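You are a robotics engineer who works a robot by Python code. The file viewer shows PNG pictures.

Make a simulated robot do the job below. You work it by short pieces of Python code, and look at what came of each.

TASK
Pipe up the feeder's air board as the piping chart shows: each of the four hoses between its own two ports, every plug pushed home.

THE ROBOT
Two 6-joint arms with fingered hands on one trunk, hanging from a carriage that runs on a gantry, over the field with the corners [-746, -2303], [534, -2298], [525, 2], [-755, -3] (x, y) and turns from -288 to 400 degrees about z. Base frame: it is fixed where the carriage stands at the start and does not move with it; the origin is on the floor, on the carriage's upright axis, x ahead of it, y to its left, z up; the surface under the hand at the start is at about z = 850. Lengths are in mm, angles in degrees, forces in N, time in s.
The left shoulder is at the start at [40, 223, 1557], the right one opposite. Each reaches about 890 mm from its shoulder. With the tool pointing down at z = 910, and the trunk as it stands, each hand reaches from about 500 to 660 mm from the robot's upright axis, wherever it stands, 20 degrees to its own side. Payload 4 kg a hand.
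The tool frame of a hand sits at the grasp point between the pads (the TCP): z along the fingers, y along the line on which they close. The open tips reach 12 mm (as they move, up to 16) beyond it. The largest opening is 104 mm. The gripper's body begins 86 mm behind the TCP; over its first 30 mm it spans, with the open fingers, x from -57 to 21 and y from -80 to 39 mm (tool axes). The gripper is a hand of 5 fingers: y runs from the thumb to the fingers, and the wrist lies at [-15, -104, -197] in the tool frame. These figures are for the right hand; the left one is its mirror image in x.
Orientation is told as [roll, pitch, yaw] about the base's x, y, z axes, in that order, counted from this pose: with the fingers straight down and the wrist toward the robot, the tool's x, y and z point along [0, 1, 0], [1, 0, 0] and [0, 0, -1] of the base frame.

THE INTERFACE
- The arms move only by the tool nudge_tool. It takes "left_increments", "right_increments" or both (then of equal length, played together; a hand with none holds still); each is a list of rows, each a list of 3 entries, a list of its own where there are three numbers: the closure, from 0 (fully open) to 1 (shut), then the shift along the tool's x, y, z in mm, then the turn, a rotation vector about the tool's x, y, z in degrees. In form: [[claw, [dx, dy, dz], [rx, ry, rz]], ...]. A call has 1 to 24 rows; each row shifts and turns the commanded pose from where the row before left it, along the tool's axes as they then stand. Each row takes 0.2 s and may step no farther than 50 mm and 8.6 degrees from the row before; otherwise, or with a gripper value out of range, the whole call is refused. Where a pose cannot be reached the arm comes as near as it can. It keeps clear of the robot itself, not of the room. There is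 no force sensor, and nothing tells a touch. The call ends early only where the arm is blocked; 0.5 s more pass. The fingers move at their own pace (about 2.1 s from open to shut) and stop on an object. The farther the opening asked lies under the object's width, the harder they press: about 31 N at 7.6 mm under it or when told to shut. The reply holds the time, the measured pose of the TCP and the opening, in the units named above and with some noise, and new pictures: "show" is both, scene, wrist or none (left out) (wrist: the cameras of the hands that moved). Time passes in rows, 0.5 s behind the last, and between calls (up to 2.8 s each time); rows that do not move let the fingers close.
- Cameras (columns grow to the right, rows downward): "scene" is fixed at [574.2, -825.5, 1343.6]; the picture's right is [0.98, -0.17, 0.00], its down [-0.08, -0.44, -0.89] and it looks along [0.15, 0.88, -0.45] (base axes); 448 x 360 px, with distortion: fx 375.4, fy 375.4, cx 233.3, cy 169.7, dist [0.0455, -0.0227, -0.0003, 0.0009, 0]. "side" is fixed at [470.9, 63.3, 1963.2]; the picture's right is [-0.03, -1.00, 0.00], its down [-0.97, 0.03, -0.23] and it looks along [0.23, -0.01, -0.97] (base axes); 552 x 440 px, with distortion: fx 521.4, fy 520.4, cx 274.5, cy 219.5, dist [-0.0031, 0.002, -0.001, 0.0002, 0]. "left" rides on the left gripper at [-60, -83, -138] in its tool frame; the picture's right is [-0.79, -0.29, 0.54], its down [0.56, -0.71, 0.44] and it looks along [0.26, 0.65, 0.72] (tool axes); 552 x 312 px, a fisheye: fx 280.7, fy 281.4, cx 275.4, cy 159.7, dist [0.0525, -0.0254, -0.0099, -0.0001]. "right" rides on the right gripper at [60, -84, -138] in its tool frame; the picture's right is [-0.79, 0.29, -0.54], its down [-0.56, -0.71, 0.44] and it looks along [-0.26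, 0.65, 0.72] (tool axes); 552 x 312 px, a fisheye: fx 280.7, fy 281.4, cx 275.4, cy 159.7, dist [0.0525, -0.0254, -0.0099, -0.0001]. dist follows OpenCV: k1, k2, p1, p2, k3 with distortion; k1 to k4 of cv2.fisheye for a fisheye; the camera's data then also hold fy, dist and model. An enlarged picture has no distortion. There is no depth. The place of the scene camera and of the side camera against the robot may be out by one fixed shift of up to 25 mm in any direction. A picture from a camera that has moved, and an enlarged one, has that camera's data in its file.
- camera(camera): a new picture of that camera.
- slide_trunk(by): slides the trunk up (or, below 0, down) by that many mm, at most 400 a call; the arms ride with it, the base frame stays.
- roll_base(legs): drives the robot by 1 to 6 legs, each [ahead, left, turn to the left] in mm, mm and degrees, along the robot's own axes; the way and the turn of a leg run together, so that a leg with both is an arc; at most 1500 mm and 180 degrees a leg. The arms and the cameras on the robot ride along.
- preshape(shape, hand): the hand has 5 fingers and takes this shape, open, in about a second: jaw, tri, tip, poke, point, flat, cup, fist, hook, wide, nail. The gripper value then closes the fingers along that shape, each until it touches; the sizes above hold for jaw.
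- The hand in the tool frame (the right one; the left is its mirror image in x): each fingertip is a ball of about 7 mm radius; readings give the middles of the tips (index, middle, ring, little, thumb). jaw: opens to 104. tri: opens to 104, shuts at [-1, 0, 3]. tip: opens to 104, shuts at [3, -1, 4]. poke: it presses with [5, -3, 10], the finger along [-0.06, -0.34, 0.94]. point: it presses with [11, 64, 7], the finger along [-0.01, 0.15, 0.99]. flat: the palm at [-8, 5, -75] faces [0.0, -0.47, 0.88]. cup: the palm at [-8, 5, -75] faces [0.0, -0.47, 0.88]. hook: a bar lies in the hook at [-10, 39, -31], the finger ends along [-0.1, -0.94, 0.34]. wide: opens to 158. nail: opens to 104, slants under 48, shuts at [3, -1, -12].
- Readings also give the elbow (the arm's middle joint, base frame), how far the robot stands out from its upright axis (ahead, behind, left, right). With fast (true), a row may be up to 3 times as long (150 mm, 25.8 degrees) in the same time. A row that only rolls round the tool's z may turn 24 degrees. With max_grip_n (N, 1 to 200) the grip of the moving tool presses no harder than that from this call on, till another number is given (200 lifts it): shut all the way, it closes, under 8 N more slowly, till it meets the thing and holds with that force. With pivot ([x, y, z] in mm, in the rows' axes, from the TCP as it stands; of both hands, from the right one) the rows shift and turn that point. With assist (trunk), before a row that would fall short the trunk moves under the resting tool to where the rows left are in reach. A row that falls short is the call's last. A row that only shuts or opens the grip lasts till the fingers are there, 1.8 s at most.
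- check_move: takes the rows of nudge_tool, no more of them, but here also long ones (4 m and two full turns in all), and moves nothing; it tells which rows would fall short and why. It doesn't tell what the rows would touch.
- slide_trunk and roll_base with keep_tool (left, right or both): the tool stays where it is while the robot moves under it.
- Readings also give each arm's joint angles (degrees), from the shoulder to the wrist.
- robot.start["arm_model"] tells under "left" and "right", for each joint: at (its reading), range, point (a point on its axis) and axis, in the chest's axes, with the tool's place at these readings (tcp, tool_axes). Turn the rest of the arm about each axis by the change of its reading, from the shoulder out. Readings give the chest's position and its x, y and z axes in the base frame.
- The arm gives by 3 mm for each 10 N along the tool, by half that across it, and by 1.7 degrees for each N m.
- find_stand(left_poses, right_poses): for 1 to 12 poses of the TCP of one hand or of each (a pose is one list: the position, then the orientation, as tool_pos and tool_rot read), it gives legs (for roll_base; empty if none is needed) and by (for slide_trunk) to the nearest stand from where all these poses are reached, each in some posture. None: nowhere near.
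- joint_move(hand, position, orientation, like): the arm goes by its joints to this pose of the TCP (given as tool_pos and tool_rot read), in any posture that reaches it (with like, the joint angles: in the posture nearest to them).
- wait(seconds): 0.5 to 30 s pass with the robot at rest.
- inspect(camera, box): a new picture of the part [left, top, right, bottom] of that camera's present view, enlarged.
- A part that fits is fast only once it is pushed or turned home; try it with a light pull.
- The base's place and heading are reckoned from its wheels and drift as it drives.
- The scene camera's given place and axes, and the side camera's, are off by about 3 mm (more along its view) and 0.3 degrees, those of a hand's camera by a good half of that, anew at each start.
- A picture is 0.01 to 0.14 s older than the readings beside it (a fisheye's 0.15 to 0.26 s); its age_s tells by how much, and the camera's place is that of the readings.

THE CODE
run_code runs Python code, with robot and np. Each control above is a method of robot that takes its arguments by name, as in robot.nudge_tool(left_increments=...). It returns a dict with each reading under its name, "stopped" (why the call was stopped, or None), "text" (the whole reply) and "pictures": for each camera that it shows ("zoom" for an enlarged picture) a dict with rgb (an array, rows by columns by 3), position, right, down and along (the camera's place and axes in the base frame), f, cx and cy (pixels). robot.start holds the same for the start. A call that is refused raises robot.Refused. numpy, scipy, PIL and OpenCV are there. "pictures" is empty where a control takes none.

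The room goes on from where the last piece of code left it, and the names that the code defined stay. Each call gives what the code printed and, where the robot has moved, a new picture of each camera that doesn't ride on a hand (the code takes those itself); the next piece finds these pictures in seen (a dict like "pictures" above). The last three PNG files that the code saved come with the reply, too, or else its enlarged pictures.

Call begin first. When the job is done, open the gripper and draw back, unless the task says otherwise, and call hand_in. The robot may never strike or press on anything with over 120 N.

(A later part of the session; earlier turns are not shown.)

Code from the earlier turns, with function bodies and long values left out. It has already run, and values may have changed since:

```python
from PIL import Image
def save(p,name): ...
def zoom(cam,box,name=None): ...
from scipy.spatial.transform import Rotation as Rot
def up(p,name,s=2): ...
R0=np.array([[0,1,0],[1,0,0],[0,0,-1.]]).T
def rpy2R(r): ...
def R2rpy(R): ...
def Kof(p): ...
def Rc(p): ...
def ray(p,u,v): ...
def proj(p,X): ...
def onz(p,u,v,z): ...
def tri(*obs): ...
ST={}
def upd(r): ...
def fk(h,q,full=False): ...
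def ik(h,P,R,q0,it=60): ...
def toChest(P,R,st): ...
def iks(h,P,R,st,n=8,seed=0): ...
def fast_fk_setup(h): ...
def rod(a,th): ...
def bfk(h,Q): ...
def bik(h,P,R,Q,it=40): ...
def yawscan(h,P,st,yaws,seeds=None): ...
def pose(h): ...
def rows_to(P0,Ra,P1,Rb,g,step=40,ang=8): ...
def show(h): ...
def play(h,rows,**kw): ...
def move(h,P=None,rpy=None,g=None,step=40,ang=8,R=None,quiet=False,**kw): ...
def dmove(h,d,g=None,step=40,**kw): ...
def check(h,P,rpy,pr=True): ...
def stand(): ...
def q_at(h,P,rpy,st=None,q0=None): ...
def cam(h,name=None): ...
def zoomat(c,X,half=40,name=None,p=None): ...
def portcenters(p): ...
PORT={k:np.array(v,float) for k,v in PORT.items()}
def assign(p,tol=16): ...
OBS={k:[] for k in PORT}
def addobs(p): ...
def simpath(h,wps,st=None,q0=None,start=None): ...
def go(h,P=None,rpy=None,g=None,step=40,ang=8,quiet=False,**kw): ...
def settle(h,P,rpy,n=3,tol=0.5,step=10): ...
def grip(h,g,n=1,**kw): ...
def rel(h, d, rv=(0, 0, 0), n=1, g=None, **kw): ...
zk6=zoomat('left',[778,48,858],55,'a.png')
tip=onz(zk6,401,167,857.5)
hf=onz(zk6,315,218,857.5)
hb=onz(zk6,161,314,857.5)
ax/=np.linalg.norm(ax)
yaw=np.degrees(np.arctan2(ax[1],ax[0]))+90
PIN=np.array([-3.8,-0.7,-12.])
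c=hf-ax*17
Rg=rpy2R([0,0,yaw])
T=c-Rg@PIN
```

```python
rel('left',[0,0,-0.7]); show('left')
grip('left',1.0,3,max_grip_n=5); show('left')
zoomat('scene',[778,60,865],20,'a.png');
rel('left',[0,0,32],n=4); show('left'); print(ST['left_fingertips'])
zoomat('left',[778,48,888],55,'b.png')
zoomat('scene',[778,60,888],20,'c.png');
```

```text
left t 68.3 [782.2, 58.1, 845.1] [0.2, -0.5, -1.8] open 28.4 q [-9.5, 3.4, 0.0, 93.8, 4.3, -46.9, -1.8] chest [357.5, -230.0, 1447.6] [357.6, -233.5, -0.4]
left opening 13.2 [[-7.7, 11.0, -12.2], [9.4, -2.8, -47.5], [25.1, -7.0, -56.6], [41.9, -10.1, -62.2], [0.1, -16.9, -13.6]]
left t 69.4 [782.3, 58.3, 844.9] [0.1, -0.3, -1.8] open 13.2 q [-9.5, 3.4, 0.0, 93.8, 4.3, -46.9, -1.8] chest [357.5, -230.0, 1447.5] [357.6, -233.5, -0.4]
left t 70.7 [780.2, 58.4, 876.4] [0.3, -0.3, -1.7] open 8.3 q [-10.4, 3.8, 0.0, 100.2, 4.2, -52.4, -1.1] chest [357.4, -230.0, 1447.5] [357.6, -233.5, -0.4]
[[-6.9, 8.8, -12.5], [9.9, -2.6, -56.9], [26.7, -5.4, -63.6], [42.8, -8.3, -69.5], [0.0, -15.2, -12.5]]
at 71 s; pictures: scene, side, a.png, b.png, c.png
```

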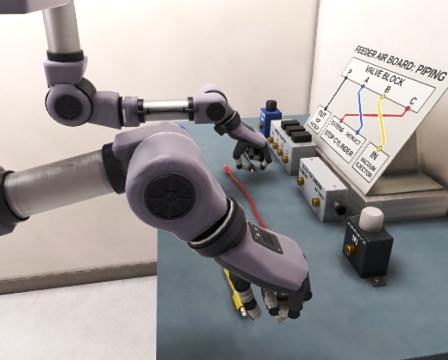

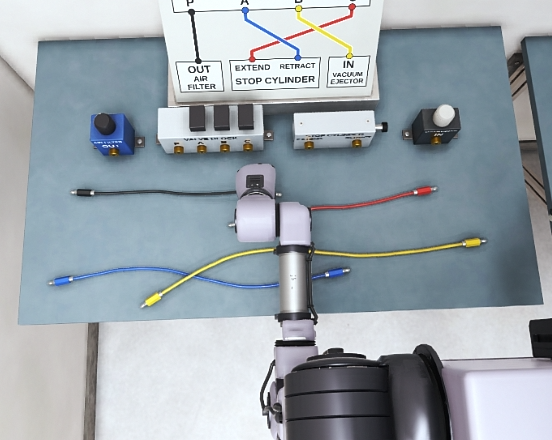

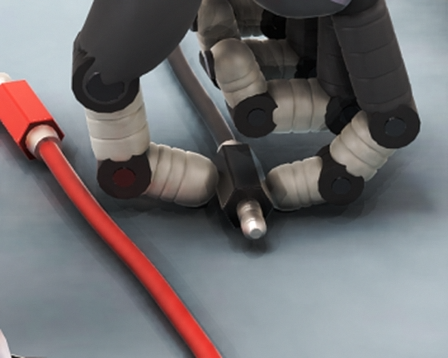

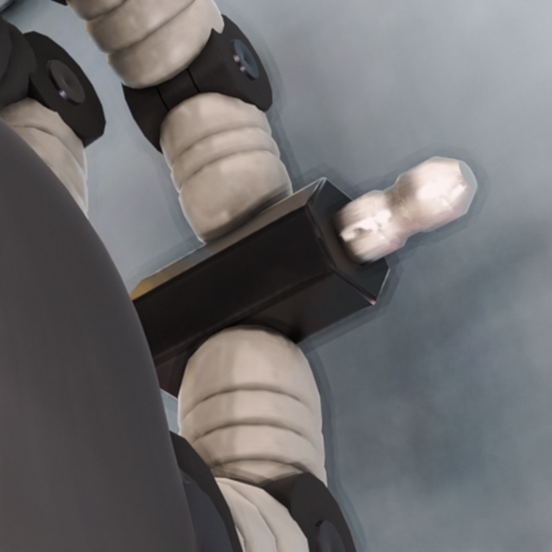

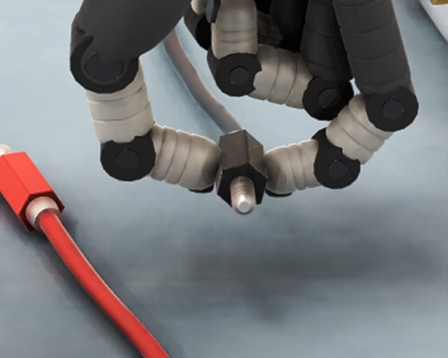

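```python
rel('left',[0,0,-29.5],n=4); show('left')
zoomat('scene',[778,60,865],20,'a.png');
grip('left',1.0,2,max_grip_n=14); grip('left',1.0,2,max_grip_n=28)
rel('left',[0,0,40],n=5); show('left'); print(ST['left_fingertips'])
zh=zoomat('left',[778,48,898],55,'b.png')
zs=zoomat('scene',[778,60,898],20,'c.png');
```

```text
left t 71.9 [780.0, 57.9, 846.6] [0.3, -0.2, -1.8] open 8.3 q [-9.6, 3.5, 0.0, 94.2, 4.3, -47.2, -1.8] chest [357.4, -230.0, 1447.6] [357.6, -233.5, -0.4]
left opening 7.9 [[-6.7, 7.5, -12.3], [9.4, -3.1, -57.9], [26.6, -4.6, -64.3], [43.6, -6.7, -70.8], [1.3, -14.5, -14.5]]
left opening 6.2 [[-7.4, 6.5, -13.1], [9.9, -1.7, -58.6], [26.6, -4.6, -64.3], [43.6, -6.7, -70.8], [4.0, -12.1, -14.4]]
left t 74.7 [781.2, 57.0, 886.4] [0.3, -0.4, -1.9] open 4.8 q [-10.6, 3.9, 0.0, 102.4, 4.1, -54.4, -0.9] chest [357.4, -230.0, 1447.5] [357.6, -233.5, -0.4]
[[-6.6, 7.4, -11.3], [9.9, -1.7, -58.6], [26.6, -4.6, -64.3], [43.0, -6.7, -71.0], [3.2, -11.6, -13.9]]
at 75 s; pictures: scene, side, a.png, b.png, c.png
```

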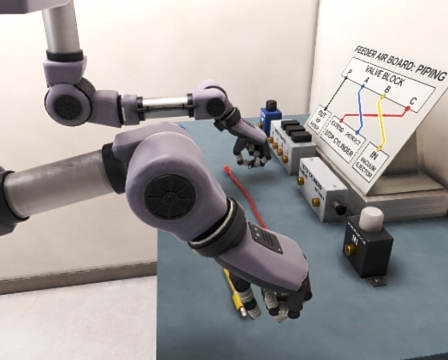

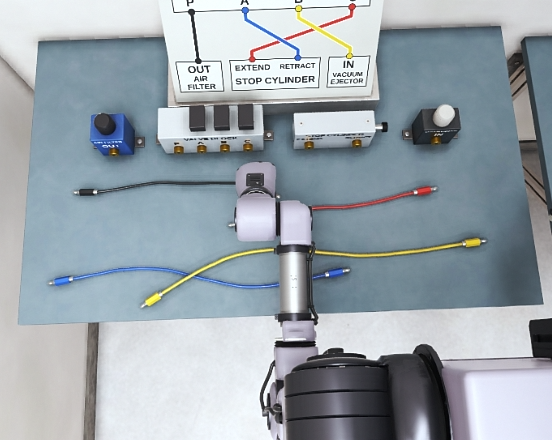

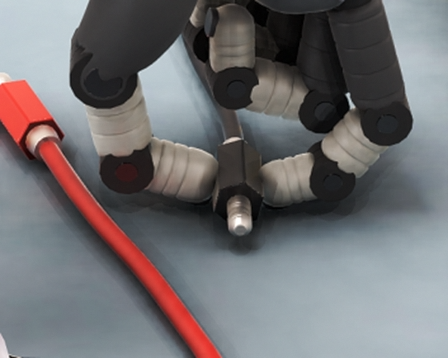

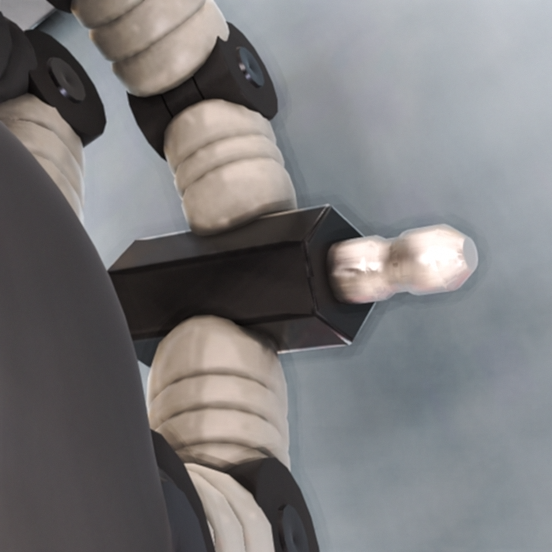

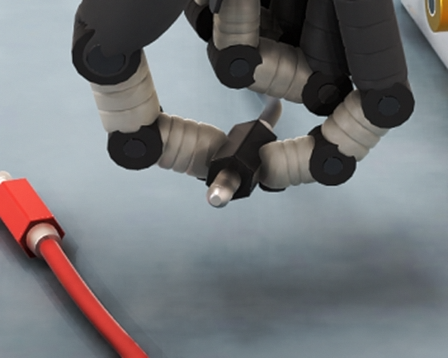

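```python
def hexmodel(Rh=8.08,L=30):
    a=np.radians(np.arange(6)*60); f=np.c_[np.zeros(6),Rh*np.cos(a),Rh*np.sin(a)]
    return f,f-[L,0,0]
from scipy.optimize import least_squares
def fitplug(obs,x0,Rh=8.08,L=30,N=16):
    # obs: list of (pic,name,u,v); name 'tip','f' (front corner), 'b' (rear corner), 'fc','bc','fe' (ferrule end); x0=[x,y,z of hex front, yaw, elev, roll]
    f,b=hexmodel(Rh,L); M={'tip':np.array([[N,0,0]]),'f':f,'b':b,'fc':np.zeros((1,3)),'bc':np.array([[-L,0,0]]),'fe':np.array([[-L-7,0,0]])}
    def res(x):
        R=Rot.from_euler('ZYX',[x[3],-x[4],x[5]],degrees=True).as_matrix(); out=[]
        for p,n,u,v in obs:
            W=M[n]@R.T+x[:3]; e=np.atleast_2d(proj(p,W))-[u,v]; i=np.argmin((e**2).sum(1))
            out+=list(e[i]*np.linalg.norm(x[:3]-p['position'])/p['f'])
        return np.array(out)
    best=None
    for r in (0,15,30,45):
        s=least_squares(res,np.r_[x0[:5],r])
        if best is None or s.cost<best.cost: best=s
    return best.x,np.sqrt(2*best.cost/len(best.fun))
o=[(zh,'tip',470,252),(zh,'f',329,205),(zh,'f',305,243),(zh,'f',315,314),(zh,'f',350,344),(zh,'f',376,305),(zh,'b',135,240),(zh,'b',108,272)]
for Rh in (7.5,8.08): print(fitplug(o,[772,40,898,-115,5],Rh=Rh))
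print(simpath('left',[([770,110,915],[0,0,30]),([765,180,915],[0,0,75]),([800,243,900],[0,0,117]),([856,243,872],[0,0,117])]))
```

```text
(array([ 771.66,   40.33,  899.41, -118.47,    4.83,   20.73]), np.float64(0.24637991271640786))
(array([ 774.94,   42.15,  894.04, -117.1 ,    2.39,   20.72]), np.float64(0.24195350592471118))
(True, [-12, 4, 33, -29, -96, 9], [34, 11, 104, -2, -55, 118], 46)
at 75 s; pictures: none, as the robot has not moved
```

```python
def axisvec(yaw,el): return np.array([np.cos(np.radians(yaw))*np.cos(np.radians(el)),np.sin(np.radians(yaw))*np.cos(np.radians(el)),np.sin(np.radians(el))])
INH={}
def setinhand(h,hf,ax):
    P,R=pose(h); INH[h]=(R.T@(np.array(hf)-P),R.T@np.array(ax)); print('in hand',INH[h])
def plugpose(h):
    P,R=pose(h); return P+R@INH[h][0],R@INH[h][1]
def handfor(h,hf,yaw=0,el=0,roll=0):
    a=INH[h][1]; b=R0@a; y0=np.degrees(np.arctan2(b[1],b[0])); e0=np.degrees(np.arcsin(b[2]))
    R=Rot.from_euler('ZYX',[yaw,-el,roll],degrees=True).as_matrix()@Rot.from_euler('ZY',[y0,-e0],degrees=True).as_matrix().T@R0
    return np.array(hf,float)-R@INH[h][0],R2rpy(R)
setinhand('left',[771.7,40.3,899.4],axisvec(-118.5,4.8))
print(handfor('left',[877,243,884.5]))
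go('left',[770,110,905],[0,0,30],step=15,ang=5)
go('left',[765,180,905],[0,0,75],step=15,ang=5)
r=upd(robot.slide_trunk(by=-50,keep_tool='both')); show('left'); show('right')
zoomat('left',plugpose('left')[0],55,'a.png');
```

```text
in hand (array([-16.94,  -8.85, -13.15]), array([-0.89, -0.45, -0.09]))
(array([856.77, 243.34, 873.15]), array([  4.7 ,  -2.35, 116.49]))
left t 76.6 [769.5, 110.6, 904.7] [0.1, 0.3, 30.4] open 4.5 q [-10.9, 3.9, 0.0, 101.9, -17.2, -60.3, 36.8] chest [357.4, -230.0, 1447.5] [357.6, -233.5, -0.4]
left t 78.9 [764.0, 179.8, 904.3] [-0.2, -0.3, 75.1] open 5.2 q [-2.5, 6.2, 0.0, 90.6, -30.4, -79.4, 79.6] chest [357.3, -230.1, 1447.6] [357.6, -233.5, -0.4]
left t 80.4 [765.3, 178.6, 906.5] [-0.2, -0.3, 75.0] open 4.9 q [-2.2, 7.1, 0.0, 99.3, -29.0, -87.2, 74.9] chest [357.1, -231.0, 1399.3] [357.6, -233.5, -0.4]
right t 80.4 [671.7, -506.7, 971.4] [-0.1, -0.1, -0.3] open 14.4 q [-26.9, 1.6, 0.0, 139.1, 0.5, -75.1, 1.3] chest [357.1, -231.0, 1399.3] [357.6, -233.5, -0.4]
at 80 s; pictures: scene, side, a.png
```

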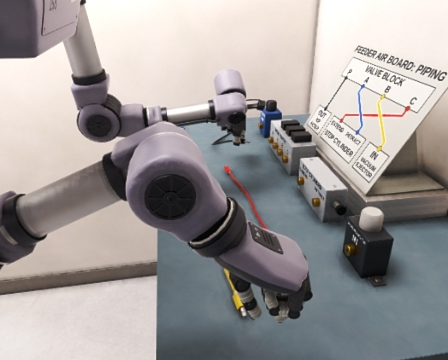

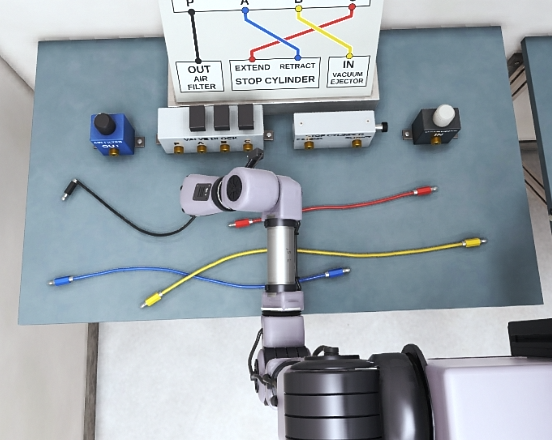

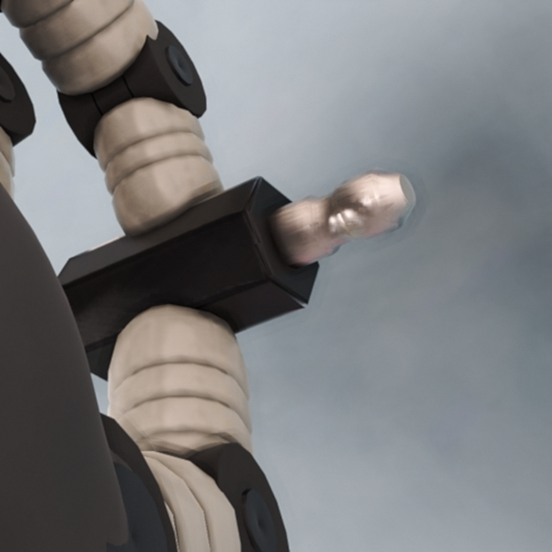

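```python
zh=zoomat('left',plugpose('left')[0],55,'a.png')
zoom('side',[40,160,130,235],'b.png')
zs=zoomat('scene',plugpose('left')[0],30,'c.png')
o=[(zh,'tip',407,189),(zh,'f',260,177),(zh,'f',243,212),(zh,'f',268,277),(zh,'f',306,307),(zh,'f',319,264),(zh,'b',72,259),(zh,'b',58,279)]
print(plugpose('left'))
print(fitplug(o,[*plugpose('left')[0],-30,5],Rh=7.5))
```

```text
(array([779.31, 165.61, 919.66]), array([ 0.74, -0.66,  0.09]))
(array([782.13, 166.71, 919.76, -28.45,   6.18,  22.69]), np.float64(0.5121623103780035))
at 80 s; pictures: a.png, b.png, c.png
```

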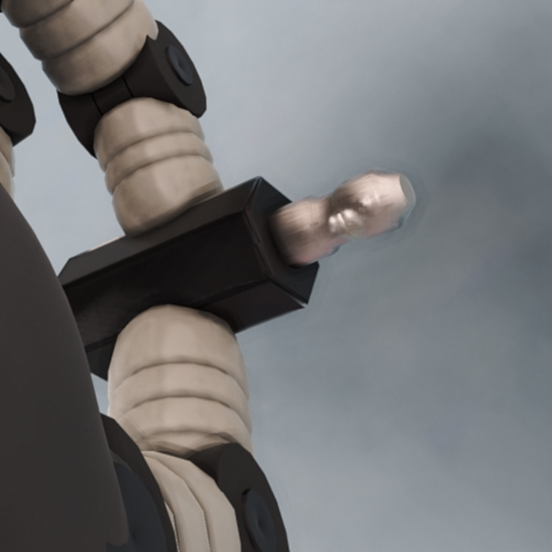

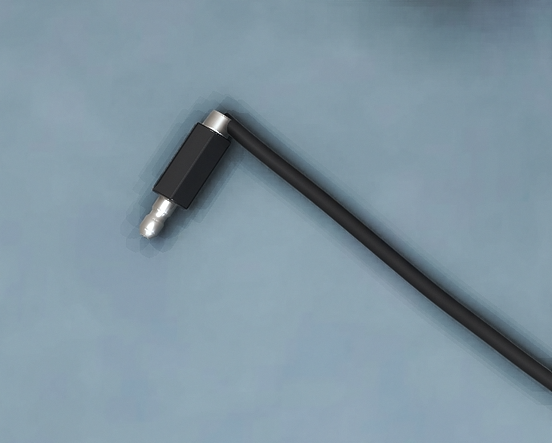

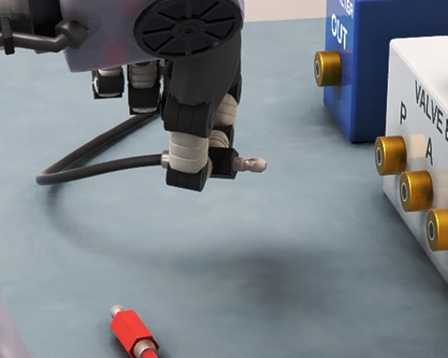

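```python
setinhand('left',[782.1,166.7,919.8],axisvec(-28.5,6))
PORT['P']=np.array([876.7,242.8,884.5]);PORT['A']=np.array([876.7,192.6,884.5]);PORT['B']=np.array([877.2,142.3,884.5]);PORT['C']=np.array([877.5,92.1,884.5])
T,rp=handfor('left',PORT['P']-[60,0,-8]); print(T,rp); go('left',T,rp,step=12,ang=4)
T,rp=handfor('left',PORT['P']-[34,0,0]); go('left',T,rp,step=8,ang=4); upd(robot.wait(seconds=0.5))
zh=zoomat('left',PORT['P']-[22,0,0],65,'a.png')
zs=zoomat('scene',PORT['P']-[22,0,0],18,'b.png')
print(plugpose('left'),ST['left_fingertips'])
```

```text
in hand (array([-19.35,  -7.08, -13.27]), array([-0.97, -0.23, -0.1 ]))
[794.98 245.18 881.4 ] [  5.72  -1.37 103.4 ]
left t 82.4 [795.0, 246.3, 879.1] [6.1, -1.2, 103.2] open 4.9 q [16.2, 12.2, 0.0, 70.1, -25.2, -97.9, 95.7] chest [357.1, -231.0, 1399.3] [357.6, -233.5, -0.4]
left t 83.7 [820.7, 245.5, 872.6] [5.7, -1.4, 103.7] open 4.9 q [21.2, 11.1, 0.0, 61.7, -26.8, -94.5, 97.5] chest [357.1, -230.9, 1399.3] [357.6, -233.5, -0.4]
(array([842.39, 243.08, 883.88]), array([1., 0., 0.])) [[-6.7, 8.1, -12.4], [9.9, -1.7, -58.6], [26.6, -4.6, -64.3], [43.0, -6.7, -71.0], [-0.1, -13.0, -13.0]]
at 84 s; pictures: scene, side, a.png, b.png
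```

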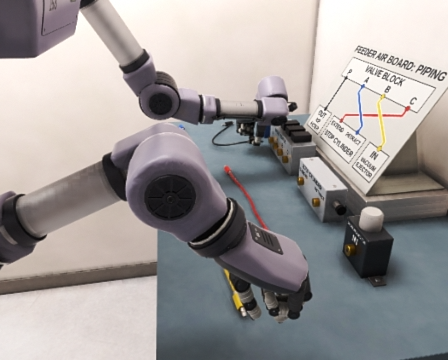

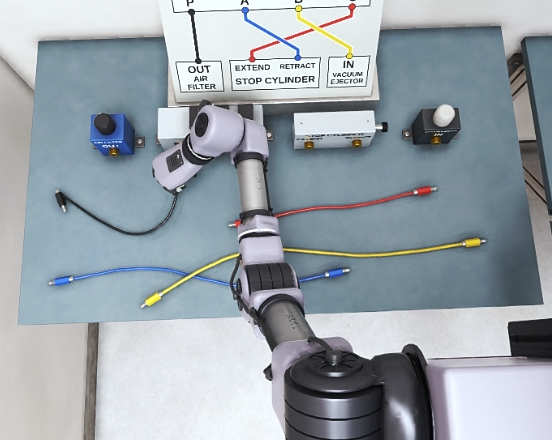

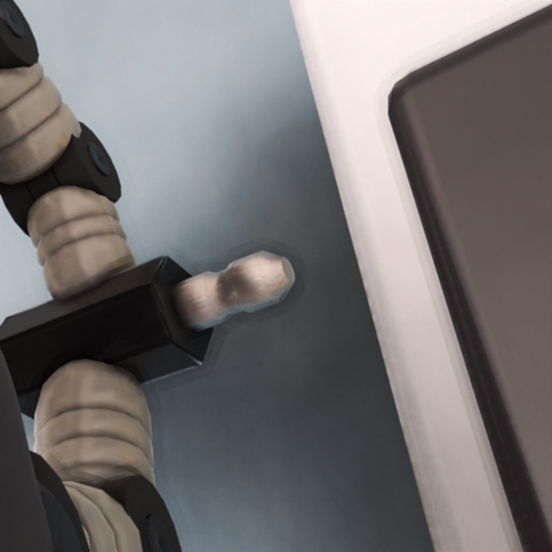

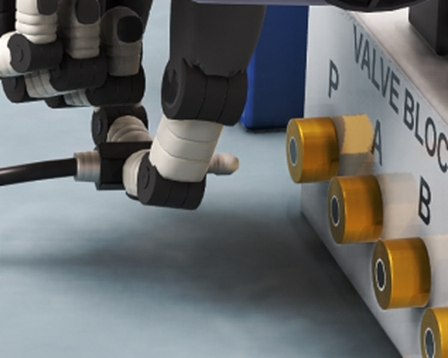

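```python
print(portcenters(zs))
def shifted(p,X,u,v):
    o,d=ray(p,u,v); X=np.array(X,float); off=(X-o)-d*np.dot(X-o,d); q=dict(p); q['position']=np.array(p['position'])+off; return q,off
zs2,off=shifted(zs,PORT['P'],292.5,150); print('scene offset',off,proj(zs2,[PORT['A'],PORT['B']]))
o=[(zh,'tip',287,269),(zh,'f',165,257),(zh,'f',151,284),(zh,'f',171,338),(zh,'f',204,363),(zh,'f',214,328),(zh,'b',8,317)]
print(fitplug(o,[*plugpose('left')[0],0,0],Rh=7.5))
o+=[(zs2,'tip',239,163.5),(zs2,'fe',76,167)]
print(fitplug(o,[*plugpose('left')[0],0,0],Rh=7.5))
print(tri((zh,287,269),(zs2,239,163.5)))
zw=zoomat('scene',PORT['P']+[10,-40,55],45,'a.png')
print(tri((zh,391,97),(OBS['P'][1][0],487,2)),onz(zh,391,97,945))
cam('left','b.png');
```

```text
[]
scene offset [-0.47 -3.34 -8.24] [[334.43 210.89]
 [381.45 276.68]]
(array([841.69, 241.93, 883.93,  -2.81,   0.52,  23.27]), np.float64(0.20889689064436723))
(array([841.95, 241.76, 883.67,  -2.34,  -0.61,  22.56]), np.float64(0.6155665032365437))
(array([858.06, 241.36, 882.46]), array([1.02, 1.02]))
(array([900.35, 206.85, 961.45]), array([1.09, 1.09])) [895.35 216.84 945.  ]
at 84 s; pictures: a.png, b.png
```

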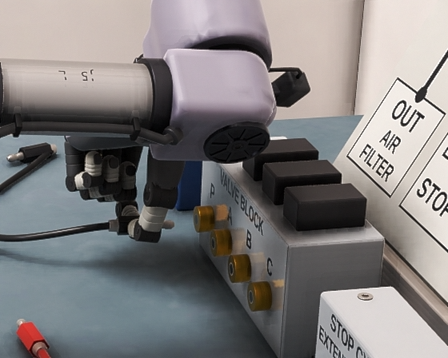

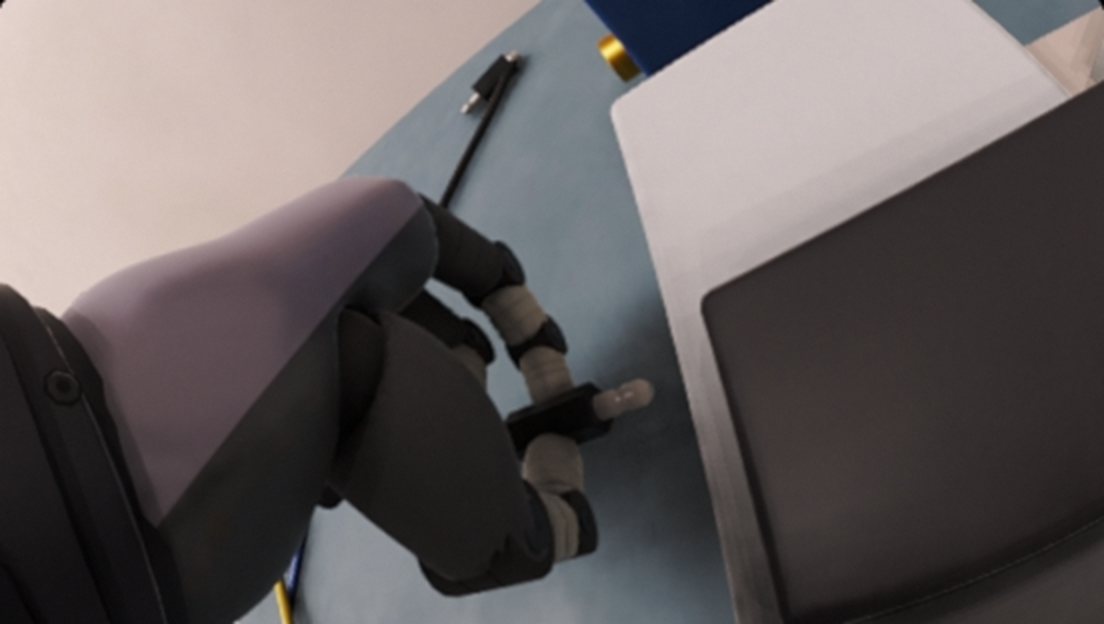

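```python
def onplane(p,u,v,k,val):
    o,d=ray(p,u,v); return o+d*(val-o[k])/d[k]
zw2=dict(zw); zw2['position']=zw['position']+off
print('thumb base',onplane(zw2,186,165,1,198),'cam',onplane(zw2,290,104,1,175),onplane(zw2,310,90,1,175), zh['position'])
setinhand('left',[842,241.8,883.2],axisvec(-2.4,-0.5))
P0,Ra=pose('left'); T,rp=handfor('left',PORT['P']-[19.5,0,0]); print(T-P0,rp)
move('left',T,rp,step=4); upd(robot.wait(seconds=0.5))
zh=zoomat('left',plugpose('left')[0],55,'a.png')
zs=zoomat('scene',PORT['P']-[12,0,0],15,'b.png')
zs2=dict(zs); zs2['position']=zs['position']+off
print(plugpose('left'),proj(zs2,PORT['P']),proj(zh,plugpose('left')[0]+16*plugpose('left')[1]))
```

```text
thumb base [854.36 198.   947.6 ] cam [924.12 175.   998.33] [ 938.5   175.   1008.06] [ 912.6  176.9 1003.4]
in hand (array([-18.74,  -8.25, -12.56]), array([-0.96, -0.28, -0.09]))
[15.16  0.14  1.12] [  4.97  -1.43 106.01]
left t 85.4 [835.6, 245.2, 874.8] [5.3, -1.1, 106.0] open 4.9 q [25.1, 10.7, 0.0, 56.4, -26.9, -94.0, 99.8] chest [357.2, -231.0, 1399.3] [357.6, -233.5, -0.4]
(array([856.66, 242.83, 885.55]), array([ 1., -0., -0.])) [270.5  144.26] [394.53 220.87]
at 86 s; pictures: scene, side, a.png, b.png
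```

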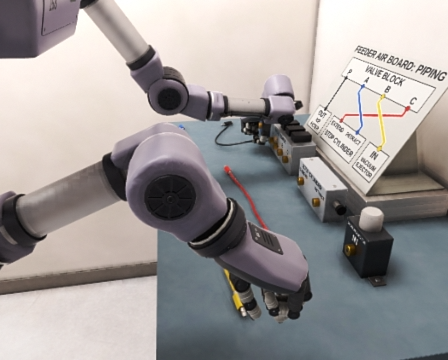

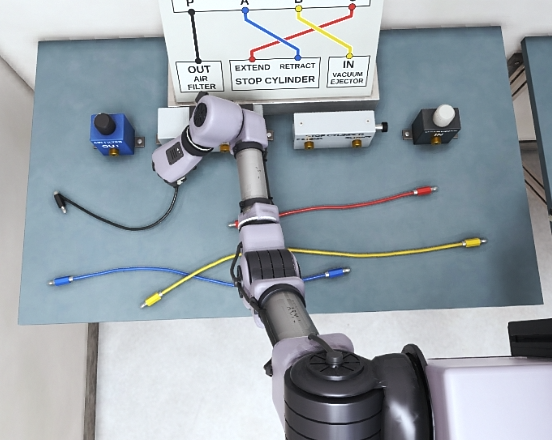

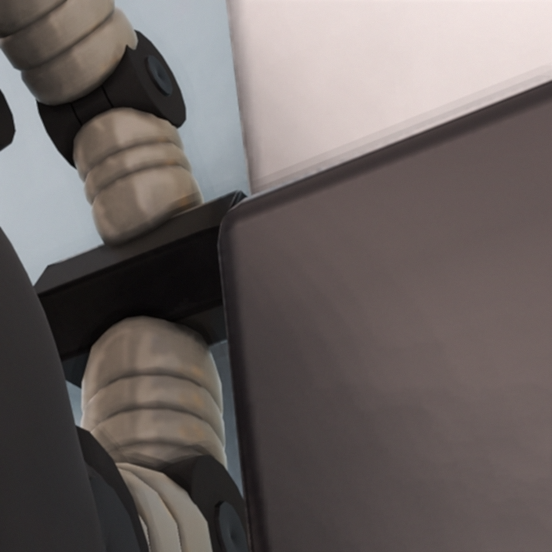

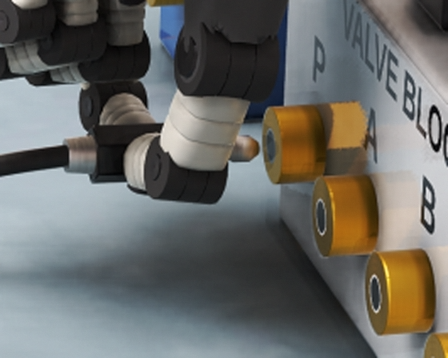

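```python
def push(h,dist,stepmm=2.5,per=1):
    P0,_=pose(h); done=0
    while done<dist-1e-6:
        d=min(stepmm*per,dist-done); rel(h,[d,0,0],n=per); done+=d; P,_=pose(h)
        print('cmd',round(done,1),'moved',P-P0,ST[h+'_tool_rot'],[ST[h+'_fingertips'][j] for j in (0,4)],ST[h+'_opening'])
rel('left',[0,0,0.6]); push('left',10)
zs=zoomat('scene',PORT['P']-[12,0,0],15,'b.png')
zh=zoomat('left',plugpose('left')[0],55,'a.png')
```

```text
cmd 2.5 moved [ 2.5  0.9 -0.8] [5.2, -1.1, 106.0] [[-6.7, 8.1, -12.4], [-0.1, -13.0, -13.0]] 4.9
cmd 5.0 moved [ 5.5 -0.6 -0.6] [5.3, -1.1, 106.0] [[-6.7, 8.1, -12.4], [-0.1, -13.0, -13.0]] 4.9
cmd 7.5 moved [ 7.3  0.6 -1.4] [5.2, -1.1, 105.9] [[-7.5, 7.1, -12.0], [1.2, -13.2, -12.7]] 4.8
cmd 10.0 moved [ 8.8  0.  -0.5] [5.2, -1.1, 105.9] [[-7.5, 7.1, -12.0], [1.2, -13.2, -12.7]] 4.8
at 89 s; pictures: scene, side, b.png, a.png
```

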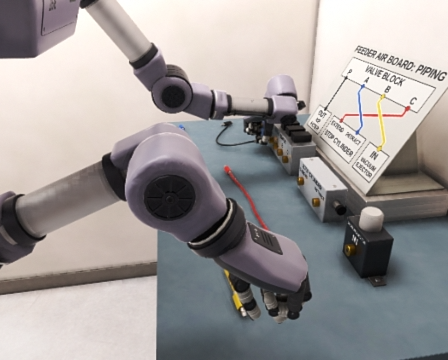

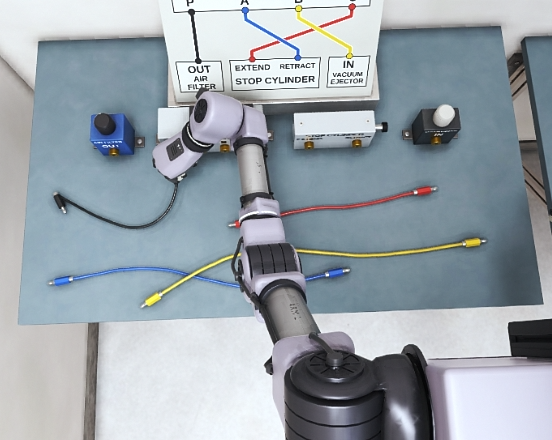

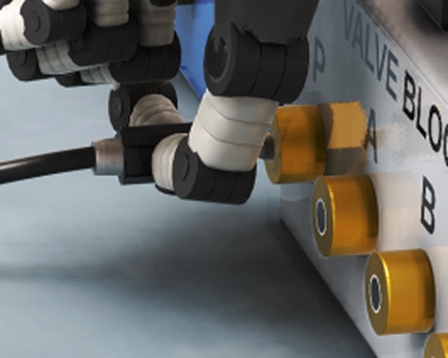

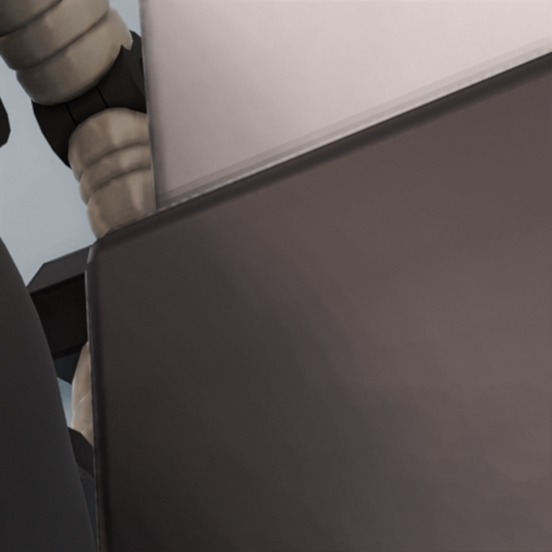

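```python
push('left',4,2)
zs=zoomat('scene',PORT['P']-[12,0,0],15,'a.png')
push('left',4,2)
zs=zoomat('scene',PORT['P']-[12,0,0],15,'b.png'); zs2=dict(zs); zs2['position']=zs['position']+off
print(proj(zs2,[PORT['P']-[37+d,0,0] for d in (16,12,8,4,0)])); show('left')
```

```text
cmd 2 moved [1.4 0.8 0.8] [5.2, -1.2, 105.9] [[-7.5, 7.1, -12.0], [1.2, -13.2, -12.7]] 4.7
cmd 4 moved [ 4.2  0.6 -0.2] [5.2, -1.2, 106.0] [[-7.5, 7.1, -12.0], [1.2, -13.2, -12.7]] 4.9
cmd 2 moved [0.5 0.6 1.2] [5.4, -1.3, 105.9] [[-7.5, 7.1, -12.0], [1.2, -13.2, -12.7]] 4.9
cmd 4 moved [0.9 0.8 0.9] [5.4, -1.3, 106.2] [[-7.5, 7.1, -12.0], [1.2, -13.2, -12.7]] 4.7
[[ 75.88 157.38]
 [ 90.66 156.38]
 [105.42 155.39]
 [120.18 154.39]
 [134.91 153.4 ]]
left t 91.1 [848.9, 246.0, 875.4] [5.4, -1.3, 106.2] open 4.7 q [28.6, 10.3, 0.0, 50.9, -27.6, -92.2, 100.6] chest [356.1, -230.0, 1398.3] [357.6, -233.5, -0.4]
at 91 s; pictures: scene, side, a.png, b.png
```

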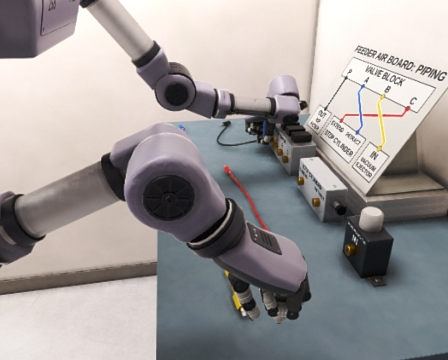

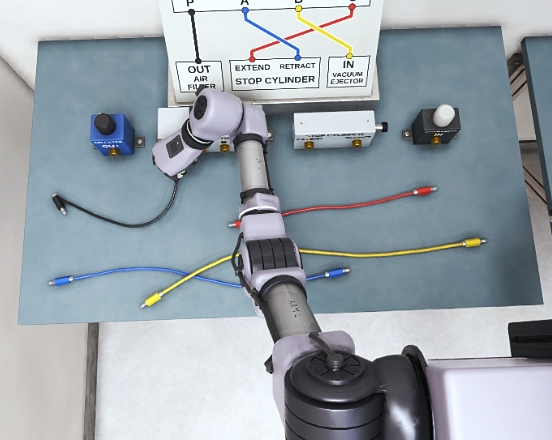

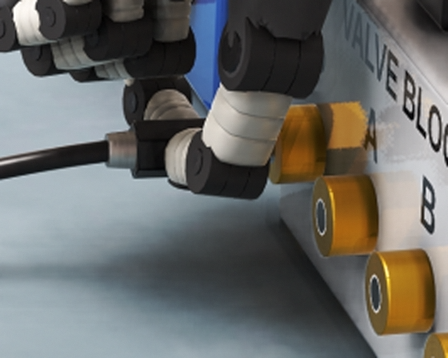

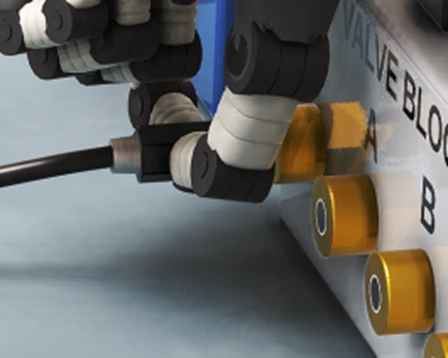

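```python
push('left',4,2)
zs=zoomat('scene',PORT['P']-[12,0,0],15,'a.png')
push('left',4,2)
zs=zoomat('scene',PORT['P']-[12,0,0],15,'b.png'); show('left')
```

```text
cmd 2 moved [ 1.4 -0.5 -2.4] [5.4, -1.3, 106.2] [[-7.5, 7.1, -12.0], [2.5, -12.9, -13.2]] 4.7
cmd 4 moved [ 1.9 -0.4 -2.7] [5.4, -1.3, 106.3] [[-7.5, 7.1, -12.0], [2.5, -12.9, -13.2]] 4.7
cmd 2 moved [-0.8  0.3  0.9] [5.4, -1.4, 106.3] [[-7.5, 7.1, -12.0], [1.8, -12.6, -13.8]] 4.6
cmd 4 moved [2.2 0.  0.2] [5.3, -1.4, 106.4] [[-7.5, 7.1, -12.0], [3.8, -11.8, -13.9]] 4.6
left t 92.8 [853.0, 245.6, 872.9] [5.3, -1.4, 106.4] open 4.6 q [29.9, 10.1, 0.0, 48.5, -27.9, -91.4, 101.2] chest [355.4, -230.5, 1399.3] [357.6, -233.5, -0.4]
at 93 s; pictures: scene, side, a.png, b.png
```

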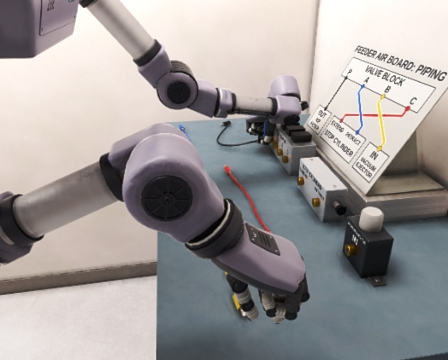

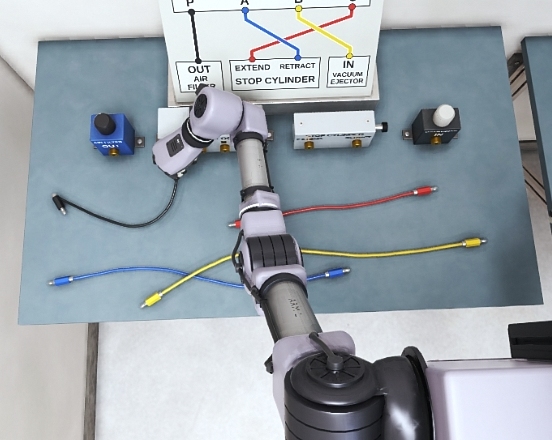

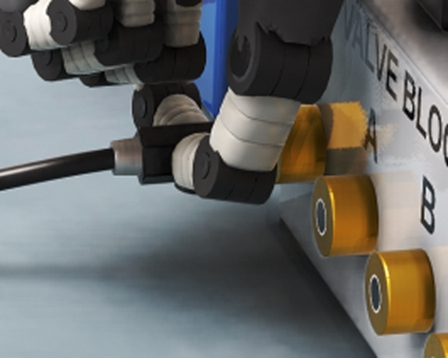

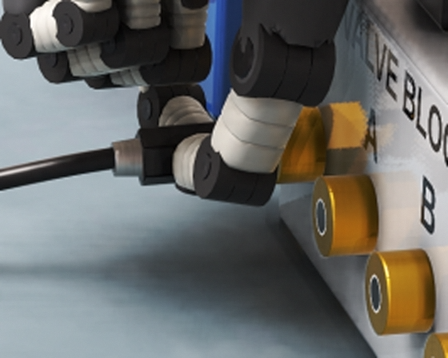

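```python
def strip(ps,name,box=None):
    ims=[p['rgb'] if box is None else p['rgb'][box[1]:box[3],box[0]:box[2]] for p in ps]
    Image.fromarray(np.concatenate(ims,0)).save(name)
ps=[]
for d in ([0,0,2],[0,1.5,0],[0,-3,0],[0,1.5,0]):
    rel('left',d); print(d,ST['left_tool_pos'],ST['left_tool_rot'],[ST['left_fingertips'][j] for j in (0,4)],ST['chest position'])
    ps.append(zoom('scene',[240,130,276,160]) if False else zoomat('scene',PORT['P']-[12,0,0],15))
strip(ps,'a.png',[0,90,448,220])
```

```text
[0, 0, 2] [854.0, 245.6, 874.0] [5.5, -1.3, 106.4] [[-7.5, 7.1, -12.0], [4.8, -11.0, -14.0]] [355.6, -230.6, 1399.2]
[0, 1.5, 0] [854.0, 245.8, 874.2] [5.5, -1.2, 106.4] [[-7.5, 7.1, -12.0], [4.9, -12.2, -14.3]] [355.7, -230.9, 1399.3]
[0, -3, 0] [853.5, 246.0, 873.7] [5.6, -1.4, 106.4] [[-7.0, 7.5, -11.9], [4.9, -10.7, -14.7]] [355.7, -230.3, 1399.3]
[0, 1.5, 0] [853.4, 246.0, 873.6] [5.6, -1.3, 106.4] [[-7.0, 7.5, -11.9], [4.9, -10.7, -14.7]] [355.8, -230.6, 1399.3]
at 95 s; pictures: scene, side, a.png
```

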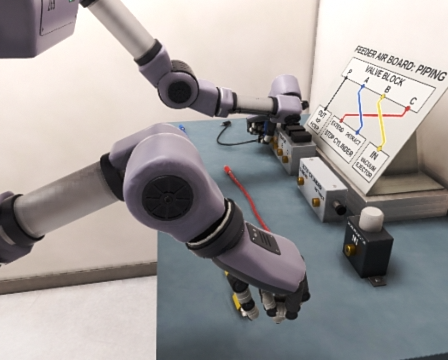

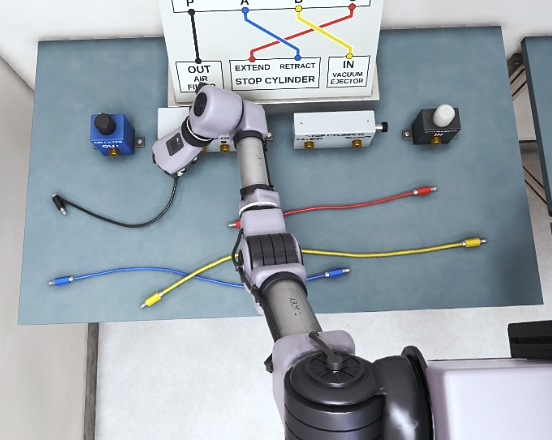

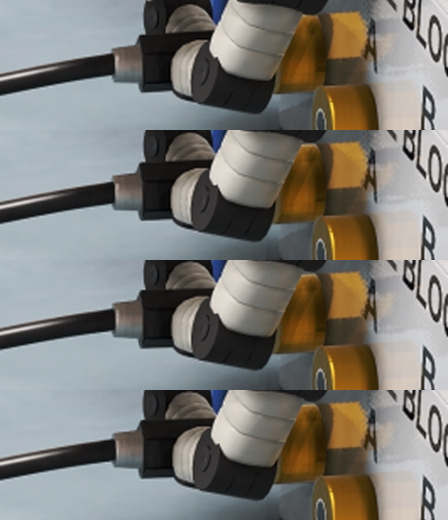

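```python
ps=[]
rel('left',[0,0,-1.5])
for d in (4,4,3,2,2,2):
    rel('left',[-d,0,0]); print(d,ST['left_tool_pos'],ST['left_tool_rot'],[ST['left_fingertips'][j] for j in (0,4)],ST['chest position'])
    ps.append(zoomat('scene',PORT['P']-[12,0,0],15))
strip(ps,'a.png',[0,100,448,210])
```

```text
4 [853.7, 245.7, 873.0] [5.4, -1.4, 106.3] [[-7.0, 7.5, -11.9], [3.6, -12.4, -14.4]] [355.5, -230.6, 1400.1]
4 [852.3, 244.6, 874.0] [5.3, -1.2, 106.2] [[-7.0, 7.5, -11.9], [3.6, -12.4, -14.4]] [358.5, -230.3, 1400.3]
3 [851.4, 245.4, 874.5] [5.2, -1.2, 106.1] [[-6.5, 8.7, -10.9], [3.4, -11.4, -14.0]] [358.2, -229.6, 1399.0]
2 [851.1, 245.5, 874.6] [5.1, -1.1, 106.0] [[-6.5, 8.7, -10.9], [3.4, -11.4, -14.0]] [358.4, -229.8, 1399.0]
2 [849.2, 245.5, 875.2] [5.1, -1.1, 106.0] [[-6.5, 8.7, -10.9], [1.4, -12.2, -14.2]] [358.7, -229.7, 1399.0]
2 [849.9, 244.4, 875.4] [5.1, -1.1, 105.9] [[-6.7, 8.4, -11.7], [1.4, -13.0, -12.8]] [358.7, -229.8, 1399.0]
at 98 s; pictures: scene, side, a.png
```

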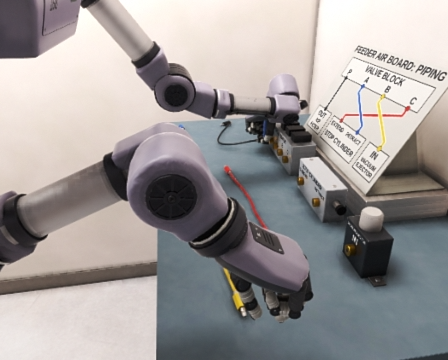

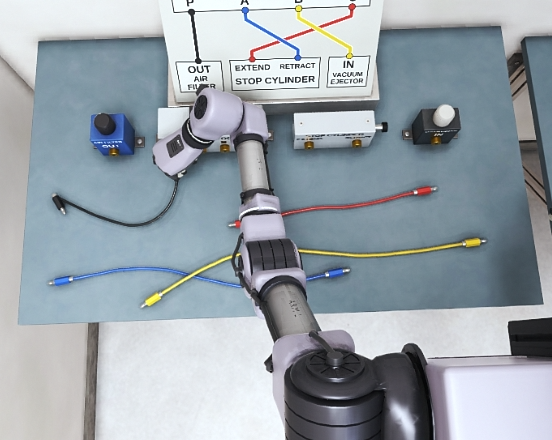

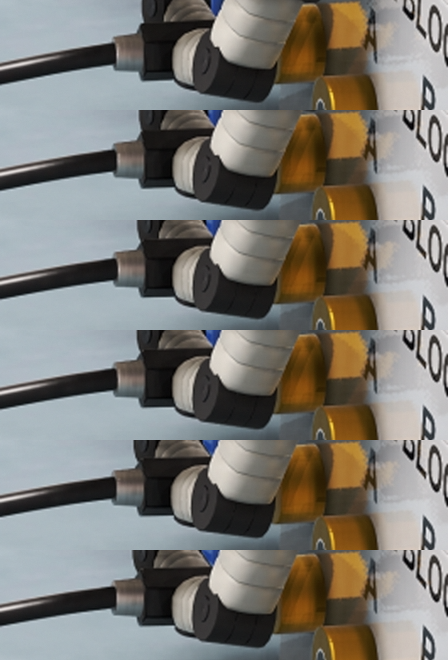

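```python
rel('left',[5.5,0,0],n=2); show('left')
grip('left',0.78,2)
rel('left',[-8,0,45],n=4); 
zs=zoomat('scene',PORT['P']-[12,0,0],15,'a.png')
go('left',[790,250,925],[0,0,95],step=20)
zh=zoomat('left',PORT['P']-[15,0,0],45,'b.png')
```

```text
left t 98.9 [848.9, 245.1, 874.2] [5.3, -1.3, 106.0] open 4.5 q [28.2, 10.2, 0.0, 51.6, -27.6, -92.5, 100.4] chest [357.8, -229.7, 1399.0] [357.5, -233.5, -0.4]
left opening 24.9 [[-7.9, 18.1, -11.6], [9.9, -3.7, -48.1], [25.2, -7.2, -56.9], [41.6, -9.3, -62.1], [-0.6, -20.3, -13.4]]
left t 102.8 [791.9, 250.1, 924.2] [0.0, 0.0, 94.7] open 24.9 q [9.0, 15.4, 0.0, 87.7, -22.0, -98.0, 89.4] chest [357.8, -229.7, 1399.0] [357.7, -233.5, -0.4]
at 103 s; pictures: scene, side, a.png, b.png
```

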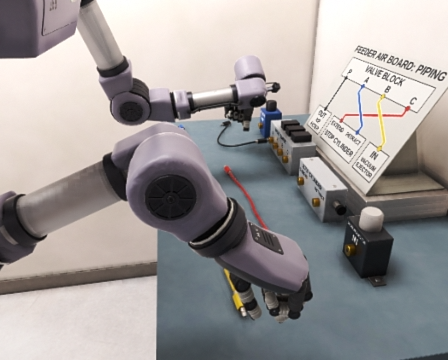

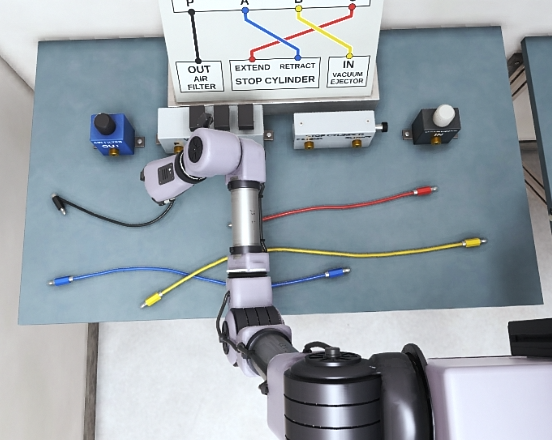

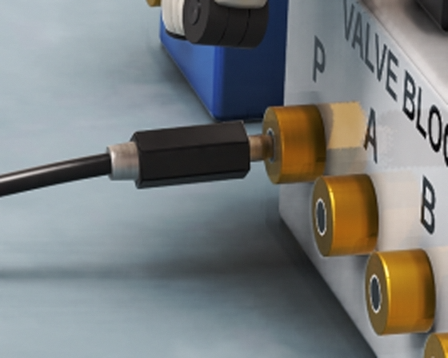

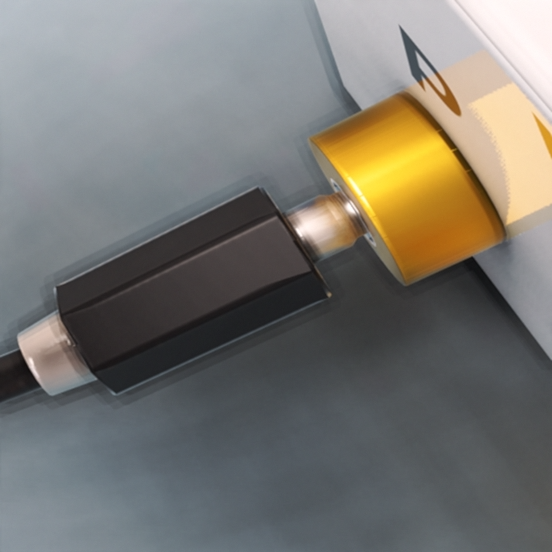

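```python
zs2=dict(zs); zs2['position']=zs['position']+off
o=[(zh,'f',261,188),(zh,'f',279,213),(zh,'f',316,269),(zh,'f',331,296),(zh,'b',56,287),(zh,'b',61,315),(zh,'b',94,373),(zh,'b',114,394)]
print(fitplug(o,[869,243,884,0,0],Rh=7.5))
print(fitplug(o+[(zs2,'fe',110,163),(zs2,'fc',248,149)],[869,243,884,0,0],Rh=7.5))
print('port',tri((zh,353,213),(zs2,270.5,144.3)), onz(zh,353,213,884.5), 'collar dia',np.linalg.norm(onz(zh,309,139,884.5)-onz(zh,406,285,884.5)))
upd(robot.preshape(shape='tri',hand='left')); grip('left',0.72,2)
```

```text
(array([868.14, 244.35, 880.7 ,  -0.88,   1.45,  23.71]), np.float64(0.3250686220175051))
(array([868.58, 242.69, 884.37,  -1.95,   4.16,  21.44]), np.float64(0.7042346967449848))
port (array([875.87, 242.56, 884.7 ]), array([0.74, 0.74])) [875.18 242.86 884.5 ] collar dia 22.185564580956775
left opening 29.1 [[-7.2, 22.1, 3.9], [10.3, 20.7, 4.2], [25.2, -7.2, -56.9], [42.6, -11.0, -62.1], [-0.4, -21.9, 2.7]]
at 106 s; pictures: scene, side
```

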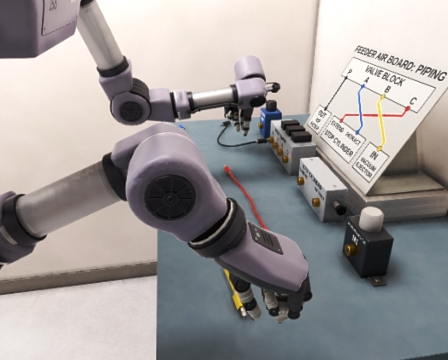

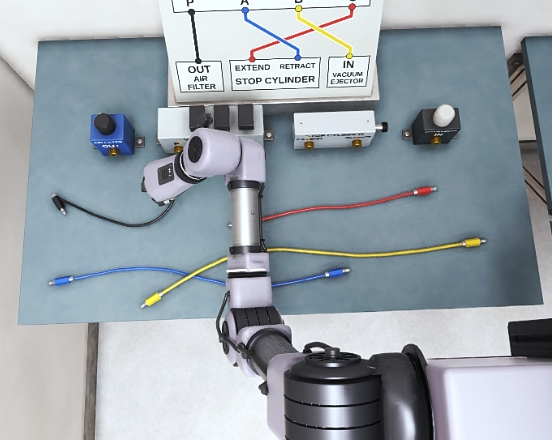

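```python
go('left',[845,243.2,920],[0,0,90],step=20)
move('left',[852,243.2,895],[0,0,90],step=10); settle('left',[852.5,243.2,886.3],[0,0,90],n=2,tol=0.8,step=5)
zoomat('left',PORT['P']-[20,0,0],55,'a.png')
grip('left',1.0,2,max_grip_n=10); grip('left',1.0,2,max_grip_n=200); show('left')
zh=zoomat('left',PORT['P']-[20,0,0],55,'b.png')
zs=zoomat('scene',PORT['P']-[12,0,0],15,'c.png')
```

```text
left t 107.1 [844.3, 241.6, 919.2] [-0.1, 0.3, 90.1] open 29.0 q [17.0, 12.7, 0.0, 76.8, -24.6, -91.7, 85.5] chest [355.8, -229.5, 1399.9] [357.6, -233.5, -0.4]
left t 108.1 [853.1, 243.4, 896.2] [-0.2, -0.3, 90.0] open 29.0 q [18.3, 11.8, 0.0, 70.3, -26.1, -86.8, 87.8] chest [356.1, -229.5, 1399.9] [357.6, -233.5, -0.4]
left t 109.3 [852.7, 243.1, 886.7] [-0.1, -0.2, 90.1] open 29.0 q [18.3, 11.6, 0.0, 68.8, -26.4, -85.4, 88.6] chest [356.0, -229.6, 1399.9] [357.6, -233.5, -0.4]
left opening 11.0 [[-5.8, 9.8, 3.4], [10.2, 9.5, 2.8], [26.6, -7.4, -62.2], [41.5, -8.7, -67.2], [0.1, -13.6, 1.8]]
left opening 6.5 [[-5.8, 9.8, 3.4], [9.8, 9.8, 3.9], [27.0, -4.4, -64.5], [43.1, -6.7, -70.1], [-0.3, -13.5, 1.5]]
left t 112.0 [853.0, 243.0, 886.8] [-0.2, -0.2, 90.0] open 6.5 q [18.3, 11.6, 0.0, 68.8, -26.3, -85.4, 88.6] chest [356.1, -229.5, 1399.9] [357.6, -233.5, -0.4]
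at 112 s; pictures: scene, side, a.png, b.png, c.png
```

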